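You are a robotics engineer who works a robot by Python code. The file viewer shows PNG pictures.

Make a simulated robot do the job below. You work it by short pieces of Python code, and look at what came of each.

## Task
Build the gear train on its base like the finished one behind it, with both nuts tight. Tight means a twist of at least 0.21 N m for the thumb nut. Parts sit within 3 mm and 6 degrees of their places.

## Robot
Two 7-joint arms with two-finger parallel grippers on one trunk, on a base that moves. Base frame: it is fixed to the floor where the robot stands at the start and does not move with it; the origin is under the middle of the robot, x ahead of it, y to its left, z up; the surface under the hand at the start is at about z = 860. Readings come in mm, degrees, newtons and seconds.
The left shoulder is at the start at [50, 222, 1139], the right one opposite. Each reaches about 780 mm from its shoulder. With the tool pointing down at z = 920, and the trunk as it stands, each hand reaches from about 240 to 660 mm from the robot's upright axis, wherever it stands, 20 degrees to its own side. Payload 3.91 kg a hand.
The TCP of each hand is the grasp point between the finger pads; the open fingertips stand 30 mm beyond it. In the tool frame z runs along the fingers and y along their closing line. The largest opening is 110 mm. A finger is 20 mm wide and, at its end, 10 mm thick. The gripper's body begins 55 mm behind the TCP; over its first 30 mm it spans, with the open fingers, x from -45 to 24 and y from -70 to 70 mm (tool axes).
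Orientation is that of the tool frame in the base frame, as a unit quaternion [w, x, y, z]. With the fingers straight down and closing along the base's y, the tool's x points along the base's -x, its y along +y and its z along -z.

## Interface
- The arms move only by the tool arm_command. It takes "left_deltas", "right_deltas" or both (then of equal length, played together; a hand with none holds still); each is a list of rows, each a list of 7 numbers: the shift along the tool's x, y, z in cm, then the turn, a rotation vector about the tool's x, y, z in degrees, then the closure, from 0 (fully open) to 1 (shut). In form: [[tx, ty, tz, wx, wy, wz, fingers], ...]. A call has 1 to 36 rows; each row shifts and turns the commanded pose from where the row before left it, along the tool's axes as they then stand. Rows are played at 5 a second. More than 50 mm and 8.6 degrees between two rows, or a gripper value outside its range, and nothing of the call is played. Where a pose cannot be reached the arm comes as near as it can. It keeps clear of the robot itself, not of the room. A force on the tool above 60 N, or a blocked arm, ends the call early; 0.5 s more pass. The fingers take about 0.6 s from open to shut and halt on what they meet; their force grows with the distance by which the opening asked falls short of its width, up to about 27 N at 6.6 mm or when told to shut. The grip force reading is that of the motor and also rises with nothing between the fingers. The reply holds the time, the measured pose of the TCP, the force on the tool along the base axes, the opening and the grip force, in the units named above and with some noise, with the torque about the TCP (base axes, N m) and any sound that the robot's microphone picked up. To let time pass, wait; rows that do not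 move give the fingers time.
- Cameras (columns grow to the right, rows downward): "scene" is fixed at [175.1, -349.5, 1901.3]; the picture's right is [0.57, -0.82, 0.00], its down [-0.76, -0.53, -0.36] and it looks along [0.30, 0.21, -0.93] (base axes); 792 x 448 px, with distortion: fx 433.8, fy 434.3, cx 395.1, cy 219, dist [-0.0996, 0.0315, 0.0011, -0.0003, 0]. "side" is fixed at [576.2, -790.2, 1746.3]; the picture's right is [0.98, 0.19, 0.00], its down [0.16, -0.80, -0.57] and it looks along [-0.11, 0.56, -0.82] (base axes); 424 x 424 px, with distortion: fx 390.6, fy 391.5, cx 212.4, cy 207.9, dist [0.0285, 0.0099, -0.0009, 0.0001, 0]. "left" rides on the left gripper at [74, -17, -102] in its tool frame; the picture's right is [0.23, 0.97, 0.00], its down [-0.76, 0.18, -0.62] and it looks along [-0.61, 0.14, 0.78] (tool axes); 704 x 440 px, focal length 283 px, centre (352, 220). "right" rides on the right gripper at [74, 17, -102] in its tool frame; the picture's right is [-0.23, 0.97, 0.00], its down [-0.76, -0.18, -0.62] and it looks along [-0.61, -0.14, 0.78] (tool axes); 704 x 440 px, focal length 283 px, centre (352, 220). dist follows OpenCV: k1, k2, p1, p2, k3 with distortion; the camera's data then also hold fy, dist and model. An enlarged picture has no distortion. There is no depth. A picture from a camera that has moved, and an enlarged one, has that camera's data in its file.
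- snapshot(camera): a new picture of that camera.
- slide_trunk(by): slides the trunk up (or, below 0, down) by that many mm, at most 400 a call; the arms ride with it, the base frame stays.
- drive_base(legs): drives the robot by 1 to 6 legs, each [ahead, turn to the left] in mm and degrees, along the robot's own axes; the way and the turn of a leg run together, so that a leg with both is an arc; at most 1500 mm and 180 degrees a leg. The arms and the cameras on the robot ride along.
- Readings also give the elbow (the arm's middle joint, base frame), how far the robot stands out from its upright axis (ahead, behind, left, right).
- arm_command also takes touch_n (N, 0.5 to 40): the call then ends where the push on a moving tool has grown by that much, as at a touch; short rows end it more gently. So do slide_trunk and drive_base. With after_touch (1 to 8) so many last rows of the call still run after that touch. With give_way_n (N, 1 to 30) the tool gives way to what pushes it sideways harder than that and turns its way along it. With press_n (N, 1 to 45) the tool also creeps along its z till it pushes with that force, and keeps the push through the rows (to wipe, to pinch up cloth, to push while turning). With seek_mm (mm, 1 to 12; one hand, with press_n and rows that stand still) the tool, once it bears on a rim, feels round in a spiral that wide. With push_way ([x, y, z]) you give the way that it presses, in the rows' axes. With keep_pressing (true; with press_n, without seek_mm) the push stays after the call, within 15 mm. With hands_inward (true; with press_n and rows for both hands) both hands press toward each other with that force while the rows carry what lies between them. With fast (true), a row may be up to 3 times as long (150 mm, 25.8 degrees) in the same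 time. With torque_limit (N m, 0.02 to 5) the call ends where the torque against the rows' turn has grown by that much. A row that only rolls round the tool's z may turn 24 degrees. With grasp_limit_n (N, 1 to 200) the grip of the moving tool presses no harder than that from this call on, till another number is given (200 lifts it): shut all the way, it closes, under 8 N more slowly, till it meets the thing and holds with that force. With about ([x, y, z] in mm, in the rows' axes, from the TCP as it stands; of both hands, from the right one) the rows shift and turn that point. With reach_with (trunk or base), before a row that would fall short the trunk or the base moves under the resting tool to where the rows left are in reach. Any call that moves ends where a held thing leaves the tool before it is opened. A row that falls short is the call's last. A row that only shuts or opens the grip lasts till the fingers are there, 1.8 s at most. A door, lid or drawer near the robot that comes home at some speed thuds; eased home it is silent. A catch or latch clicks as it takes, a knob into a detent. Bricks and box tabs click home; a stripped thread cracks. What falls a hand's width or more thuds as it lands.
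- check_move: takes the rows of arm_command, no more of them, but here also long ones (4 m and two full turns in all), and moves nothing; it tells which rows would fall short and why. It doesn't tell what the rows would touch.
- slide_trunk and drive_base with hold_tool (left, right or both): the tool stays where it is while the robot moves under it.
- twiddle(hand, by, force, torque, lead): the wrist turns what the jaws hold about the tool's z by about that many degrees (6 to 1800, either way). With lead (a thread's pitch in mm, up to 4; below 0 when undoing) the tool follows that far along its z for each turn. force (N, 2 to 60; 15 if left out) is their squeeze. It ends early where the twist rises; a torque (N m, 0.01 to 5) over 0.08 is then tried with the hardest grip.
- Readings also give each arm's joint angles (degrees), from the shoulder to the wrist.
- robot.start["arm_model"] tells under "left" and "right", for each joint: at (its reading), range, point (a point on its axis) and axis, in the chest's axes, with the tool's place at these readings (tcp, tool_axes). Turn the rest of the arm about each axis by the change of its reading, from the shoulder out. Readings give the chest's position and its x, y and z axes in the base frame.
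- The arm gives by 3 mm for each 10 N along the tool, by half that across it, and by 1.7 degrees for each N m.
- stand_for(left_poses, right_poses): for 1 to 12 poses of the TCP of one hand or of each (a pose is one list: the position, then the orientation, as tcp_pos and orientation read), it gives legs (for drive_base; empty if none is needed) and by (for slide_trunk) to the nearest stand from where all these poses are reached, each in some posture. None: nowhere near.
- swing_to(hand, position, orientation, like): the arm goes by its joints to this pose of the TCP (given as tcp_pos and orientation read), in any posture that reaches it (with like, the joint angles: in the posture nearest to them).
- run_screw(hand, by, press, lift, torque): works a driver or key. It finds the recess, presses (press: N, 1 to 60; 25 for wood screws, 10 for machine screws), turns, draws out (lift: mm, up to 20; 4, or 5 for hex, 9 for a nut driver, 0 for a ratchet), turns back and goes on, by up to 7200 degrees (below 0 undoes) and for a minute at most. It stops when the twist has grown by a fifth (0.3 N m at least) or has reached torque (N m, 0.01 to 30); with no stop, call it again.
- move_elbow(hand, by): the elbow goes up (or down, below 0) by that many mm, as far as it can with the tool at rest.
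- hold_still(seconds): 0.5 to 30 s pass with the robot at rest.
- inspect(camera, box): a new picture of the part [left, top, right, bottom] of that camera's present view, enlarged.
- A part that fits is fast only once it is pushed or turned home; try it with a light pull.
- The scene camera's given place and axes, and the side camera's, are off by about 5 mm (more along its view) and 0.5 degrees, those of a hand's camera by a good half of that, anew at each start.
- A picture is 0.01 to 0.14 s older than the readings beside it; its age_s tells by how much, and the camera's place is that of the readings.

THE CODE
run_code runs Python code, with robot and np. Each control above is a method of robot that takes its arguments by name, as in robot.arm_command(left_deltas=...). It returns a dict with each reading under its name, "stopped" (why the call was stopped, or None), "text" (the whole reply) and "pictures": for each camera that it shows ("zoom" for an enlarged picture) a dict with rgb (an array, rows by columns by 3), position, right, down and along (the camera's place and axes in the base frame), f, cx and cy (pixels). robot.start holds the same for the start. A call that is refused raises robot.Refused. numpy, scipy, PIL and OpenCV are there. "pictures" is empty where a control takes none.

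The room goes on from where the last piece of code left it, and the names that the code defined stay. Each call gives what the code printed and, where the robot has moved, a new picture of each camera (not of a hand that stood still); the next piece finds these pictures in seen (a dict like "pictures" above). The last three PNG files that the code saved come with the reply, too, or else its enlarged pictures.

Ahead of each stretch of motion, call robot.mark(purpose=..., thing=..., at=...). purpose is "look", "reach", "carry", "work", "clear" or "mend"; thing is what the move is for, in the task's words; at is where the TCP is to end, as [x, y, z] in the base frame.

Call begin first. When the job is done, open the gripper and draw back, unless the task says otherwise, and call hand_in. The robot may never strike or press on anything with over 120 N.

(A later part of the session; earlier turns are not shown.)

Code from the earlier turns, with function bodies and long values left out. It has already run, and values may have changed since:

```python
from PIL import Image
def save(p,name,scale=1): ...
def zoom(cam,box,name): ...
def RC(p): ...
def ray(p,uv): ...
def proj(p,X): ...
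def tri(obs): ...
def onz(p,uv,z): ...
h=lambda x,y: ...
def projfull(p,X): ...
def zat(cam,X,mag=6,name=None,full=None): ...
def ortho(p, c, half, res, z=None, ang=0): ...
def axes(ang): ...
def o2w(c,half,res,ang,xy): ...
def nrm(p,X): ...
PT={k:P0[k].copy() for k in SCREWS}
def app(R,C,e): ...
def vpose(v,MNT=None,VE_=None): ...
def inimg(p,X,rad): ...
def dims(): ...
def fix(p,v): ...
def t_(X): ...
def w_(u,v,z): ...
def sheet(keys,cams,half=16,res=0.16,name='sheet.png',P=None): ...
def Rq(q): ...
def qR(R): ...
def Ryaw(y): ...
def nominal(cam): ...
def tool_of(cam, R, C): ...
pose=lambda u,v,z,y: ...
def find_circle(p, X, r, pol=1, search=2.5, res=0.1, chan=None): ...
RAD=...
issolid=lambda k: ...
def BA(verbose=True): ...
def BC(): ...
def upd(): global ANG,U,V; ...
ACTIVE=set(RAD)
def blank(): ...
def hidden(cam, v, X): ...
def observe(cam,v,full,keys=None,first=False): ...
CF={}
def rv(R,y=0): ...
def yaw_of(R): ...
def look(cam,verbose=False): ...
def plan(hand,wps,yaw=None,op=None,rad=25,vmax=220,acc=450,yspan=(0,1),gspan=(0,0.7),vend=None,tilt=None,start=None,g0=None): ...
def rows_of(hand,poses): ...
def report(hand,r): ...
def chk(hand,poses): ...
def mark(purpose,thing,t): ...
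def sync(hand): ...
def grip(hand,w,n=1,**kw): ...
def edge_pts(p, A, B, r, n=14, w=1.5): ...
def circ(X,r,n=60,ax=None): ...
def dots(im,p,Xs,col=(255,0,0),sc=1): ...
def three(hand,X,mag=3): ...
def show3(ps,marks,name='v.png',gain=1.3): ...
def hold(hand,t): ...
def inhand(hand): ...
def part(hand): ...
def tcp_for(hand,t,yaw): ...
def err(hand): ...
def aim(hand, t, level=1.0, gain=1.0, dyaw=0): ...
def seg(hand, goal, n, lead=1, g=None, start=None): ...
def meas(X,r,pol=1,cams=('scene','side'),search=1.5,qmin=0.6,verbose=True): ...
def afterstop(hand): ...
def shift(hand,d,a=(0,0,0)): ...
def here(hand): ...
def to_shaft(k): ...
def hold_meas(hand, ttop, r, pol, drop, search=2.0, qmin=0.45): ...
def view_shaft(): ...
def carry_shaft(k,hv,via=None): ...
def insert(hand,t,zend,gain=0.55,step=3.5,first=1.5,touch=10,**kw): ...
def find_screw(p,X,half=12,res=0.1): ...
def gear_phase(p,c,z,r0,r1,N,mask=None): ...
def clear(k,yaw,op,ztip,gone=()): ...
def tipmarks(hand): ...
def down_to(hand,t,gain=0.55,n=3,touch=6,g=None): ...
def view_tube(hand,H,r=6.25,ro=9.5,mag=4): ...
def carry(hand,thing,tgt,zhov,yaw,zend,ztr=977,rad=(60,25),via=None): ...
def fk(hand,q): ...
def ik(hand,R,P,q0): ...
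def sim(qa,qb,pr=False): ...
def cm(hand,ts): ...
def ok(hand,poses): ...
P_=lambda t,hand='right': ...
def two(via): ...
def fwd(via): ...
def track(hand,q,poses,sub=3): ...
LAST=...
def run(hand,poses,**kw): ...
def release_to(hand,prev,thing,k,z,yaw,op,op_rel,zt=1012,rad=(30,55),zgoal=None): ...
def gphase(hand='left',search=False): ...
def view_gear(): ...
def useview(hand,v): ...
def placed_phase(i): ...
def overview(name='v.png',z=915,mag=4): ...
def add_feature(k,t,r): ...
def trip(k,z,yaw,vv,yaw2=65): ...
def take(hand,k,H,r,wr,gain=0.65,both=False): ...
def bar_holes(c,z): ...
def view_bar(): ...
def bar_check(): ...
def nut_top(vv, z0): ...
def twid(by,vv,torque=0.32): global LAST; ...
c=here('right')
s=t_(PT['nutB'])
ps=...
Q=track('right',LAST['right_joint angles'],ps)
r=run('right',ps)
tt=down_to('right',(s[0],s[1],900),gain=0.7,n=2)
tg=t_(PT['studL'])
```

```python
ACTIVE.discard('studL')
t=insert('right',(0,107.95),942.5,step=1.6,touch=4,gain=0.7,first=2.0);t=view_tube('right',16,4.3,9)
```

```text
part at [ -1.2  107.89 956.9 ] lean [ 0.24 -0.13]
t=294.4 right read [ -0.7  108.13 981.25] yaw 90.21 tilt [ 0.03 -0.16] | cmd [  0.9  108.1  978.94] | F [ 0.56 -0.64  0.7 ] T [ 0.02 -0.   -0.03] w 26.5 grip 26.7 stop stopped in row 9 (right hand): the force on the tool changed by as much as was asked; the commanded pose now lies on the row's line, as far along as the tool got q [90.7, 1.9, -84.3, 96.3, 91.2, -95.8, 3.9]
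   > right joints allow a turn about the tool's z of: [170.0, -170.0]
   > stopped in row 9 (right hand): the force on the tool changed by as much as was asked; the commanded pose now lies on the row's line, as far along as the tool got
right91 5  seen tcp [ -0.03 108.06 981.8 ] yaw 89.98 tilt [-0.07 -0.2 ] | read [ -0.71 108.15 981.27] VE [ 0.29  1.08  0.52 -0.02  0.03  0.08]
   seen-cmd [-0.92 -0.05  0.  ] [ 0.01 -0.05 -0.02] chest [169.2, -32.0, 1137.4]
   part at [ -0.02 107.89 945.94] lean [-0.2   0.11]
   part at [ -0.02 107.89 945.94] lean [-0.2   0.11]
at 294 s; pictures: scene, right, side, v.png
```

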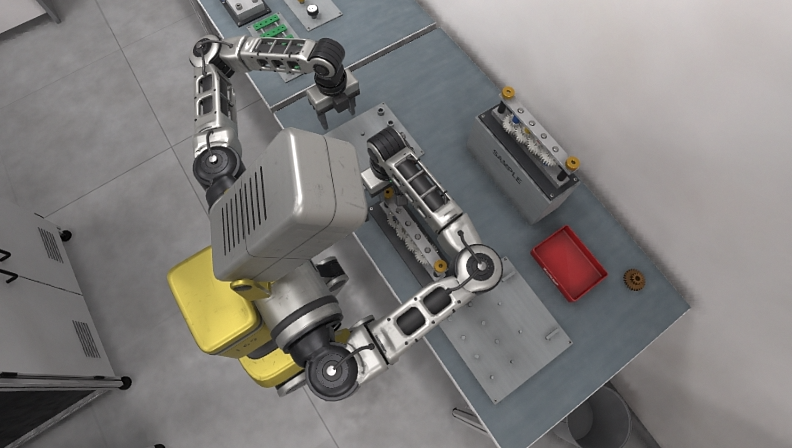

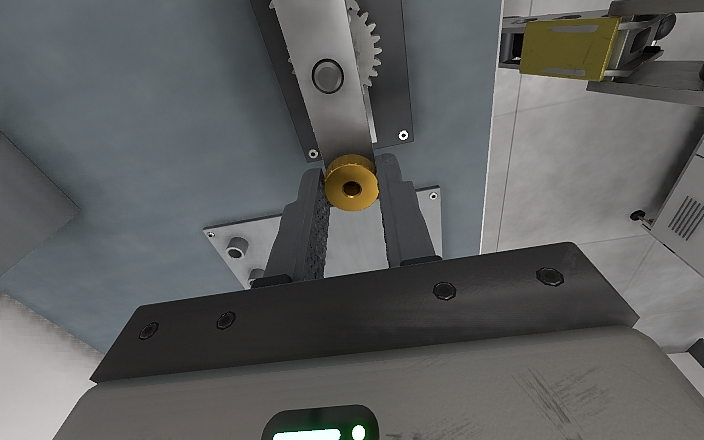

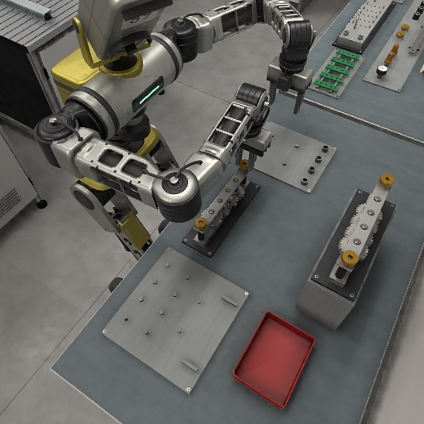

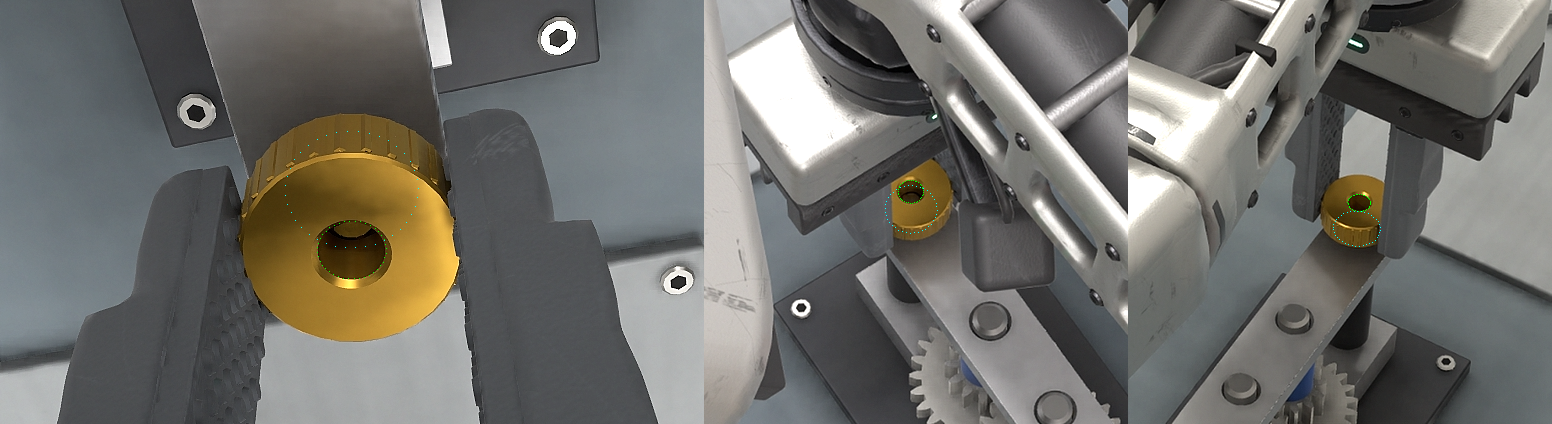

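```python
mark('work','thumb nut',(0,108,977))
r=twid(1800,107.95);print(t_(r['right_elbow']))
```

```text
t=360.6 right read [  0.26 108.41 974.97] yaw 96.35 tilt [-0.73 -0.09] | cmd [  0.89 108.12 981.8 ] | F [ 0.14  0.48 -2.  ] T [-0.04  0.02  0.01] w 42.0 grip 0.1 stop the twist at the wrist rose to the torque asked for q [77.7, -0.9, -73.0, 96.0, 78.9, -108.7, -3.6]
   > left_mean force: [0.19, 0.37, -0.16]
   > right_mean force: [0.16, -0.1, -0.09]
   > fingers rolled: 1487.0
   > strokes: 12
   > stopped: the twist at the wrist rose to the torque asked for
right92 4  seen tcp [ -0.01 108.66 975.52] yaw 96.19 tilt [-0.63 -0.15] | read [  0.21 108.4  974.99] VE [ 2.15  0.58  0.01 -0.05  0.09  0.04]
   nut bore edge [  0.03 107.95 956.25] q 0.75 (sample 956.7)
[  -9.59 -165.4  1079.69]
at 361 s; pictures: scene, right, side, v.png
```

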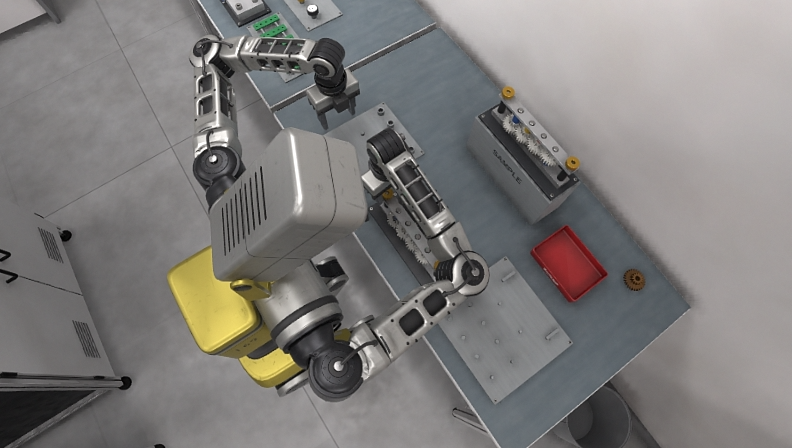

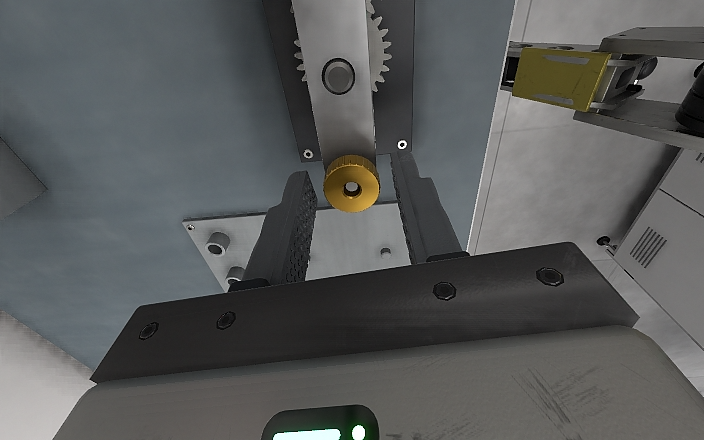

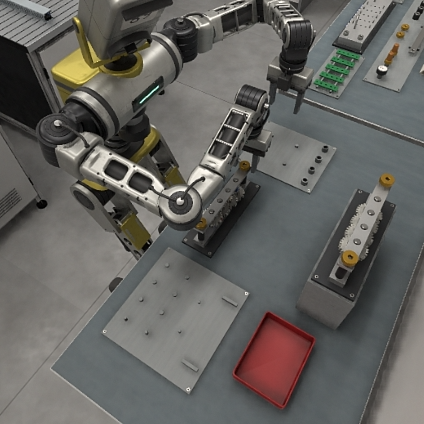

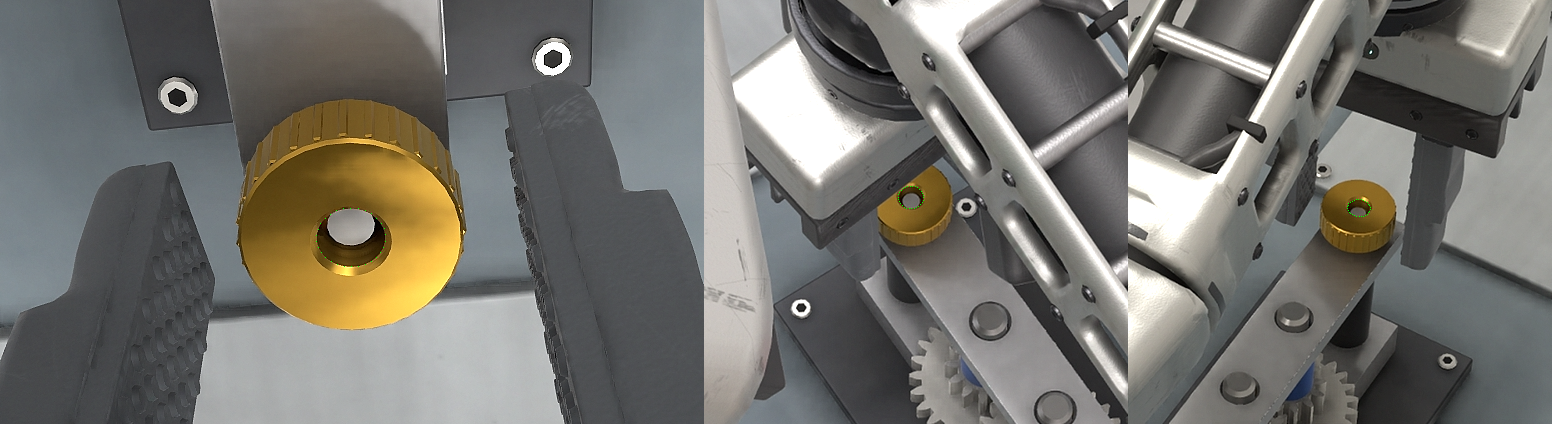

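```python
sync('right');c=here('right')
ps=plan('right',[(c[0],c[1],1035),(0,-250,1035)],yaw=90,op=67,rad=30,yspan=(30,1),gspan=(10,0.5))
mark('clear','thumb nut',(0,-250,1035));r=run('right',ps)
for vv in(108,-108):meas(w_(0,vv,956.3),4.3,1)
bar_check()
a=zat('scene',w_(0,0,915),4)['rgb'];b=zat('scene',w_(330,0,1065),3.6)['rgb'];Image.fromarray(np.hstack([a[:,100:690],b[:,100:690]])).save('w.png')
look('right');p=zat('right',w_(0,-40,915),3,full=CF['right']);save(p,'x.png')
```

```text
t=363.6 right read [   0.98 -250.68 1034.09] yaw 90.12 tilt [ 0.19 -0.13] | cmd [  -0. -250. 1035.] | F [-0.53  0.55  0.3 ] T [-0.03 -0.01 -0.02] w 66.9 grip 0.1 stop None q [91.4, 70.4, -73.3, 122.3, 100.3, -104.7, -37.3]
   > right joints allow a turn about the tool's z of: [210.0, -130.0]
   meas [ -0.02 107.7  956.33] [0.1 0.1]  scene r4.40 q0.81 [ -0.08 107.62] side r4.24 q0.90 [  0.   107.83]
   meas [   0.02 -107.87  955.69] [0.03 0.03]  scene r4.35 q0.76 [  -0.15 -107.98] side r4.42 q0.85 [   0.26 -108.17]
   meas [  0.13  59.27 945.62] [0. 0.]  scene r4.53 q0.94 [ 0.2  59.38] side r4.61 q0.81 [ 0.01 59.52]
   meas [  0.14  19.92 945.57] [0.02 0.02]  scene r4.51 q0.96 [ 0.2  19.98] side r4.71 q0.78 [ 0.05 20.12]
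   meas [  0.23 -19.75 945.66] [0. 0.]  scene r4.52 q1.00 [  0.32 -19.66] side r4.71 q0.78 [  0.09 -19.52]
   meas [  0.26 -59.26 945.38] [0.06 0.06]  scene r4.52 q1.00 [  0.32 -59.19] side r4.53 q0.75 [  0.21 -59.27]
right93 3  seen tcp [   1.42 -251.09 1034.97] yaw 89.99 tilt [ 0.24 -0.05] | read [   0.98 -250.68 1034.09] VE [ 0.03 -0.2   0.41  0.01  0.    0.16]
at 364 s; pictures: scene, right, side, v.png, w.png, x.png
```

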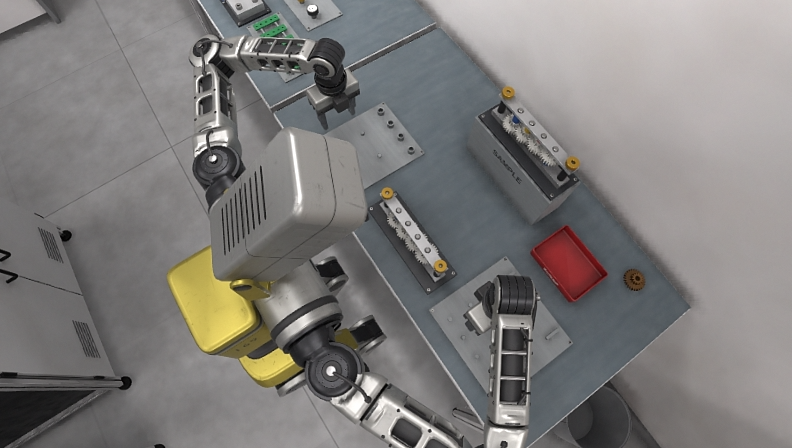

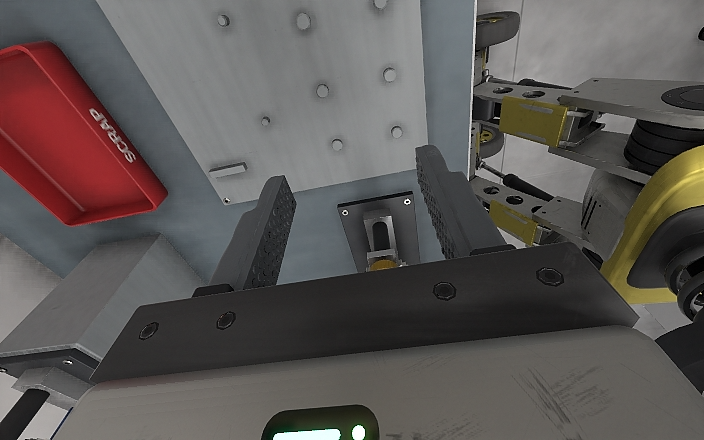

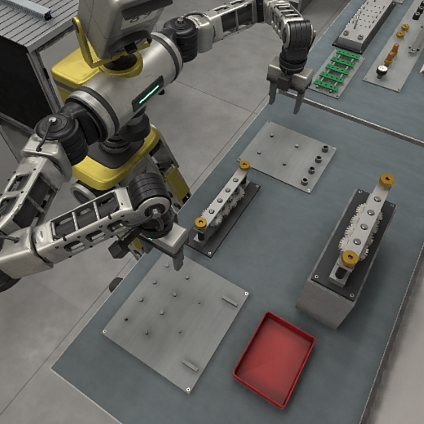

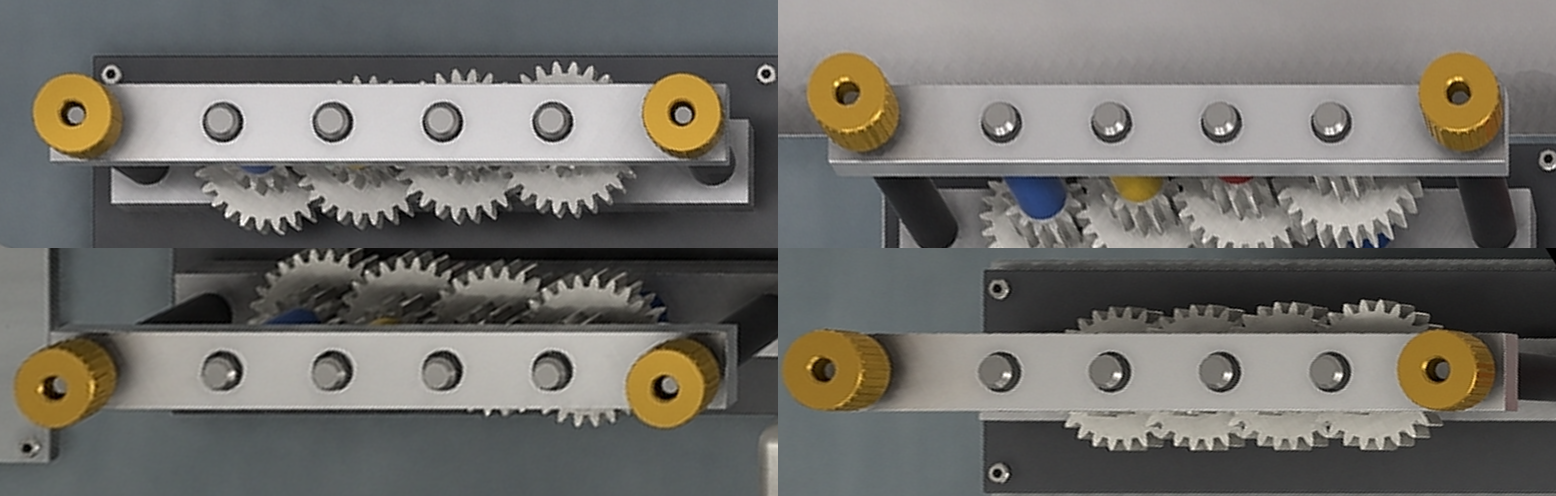

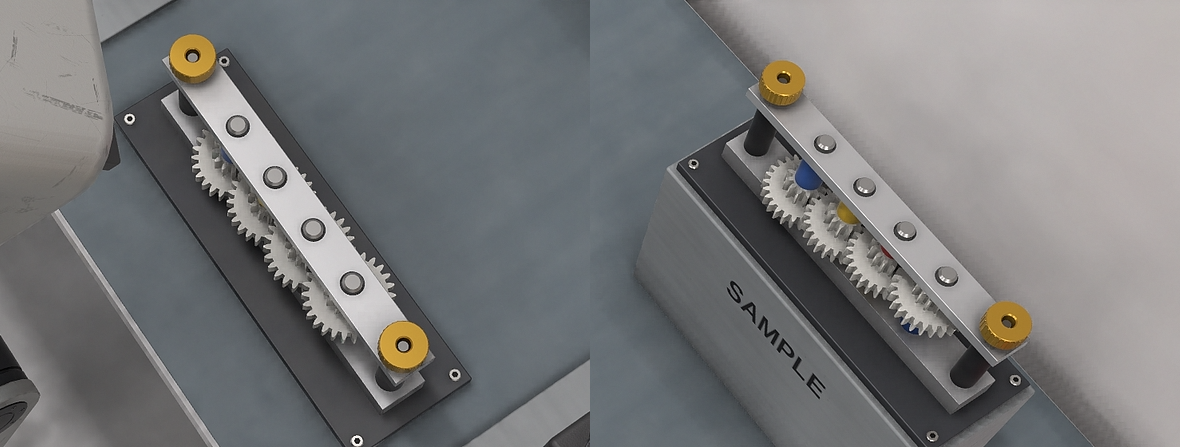

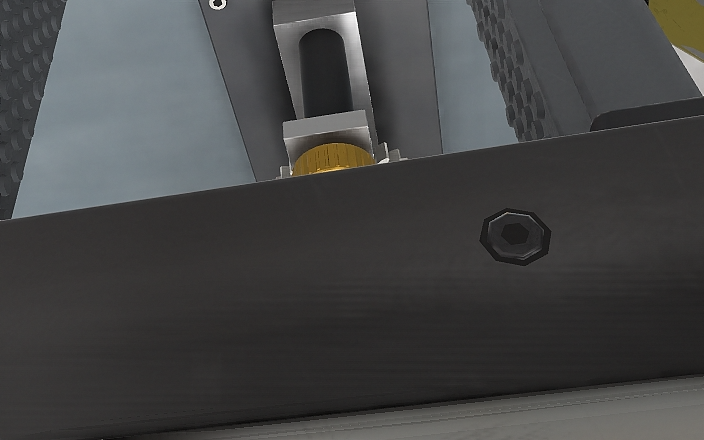

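Request:
hand_in()

```text
Handed in.
```

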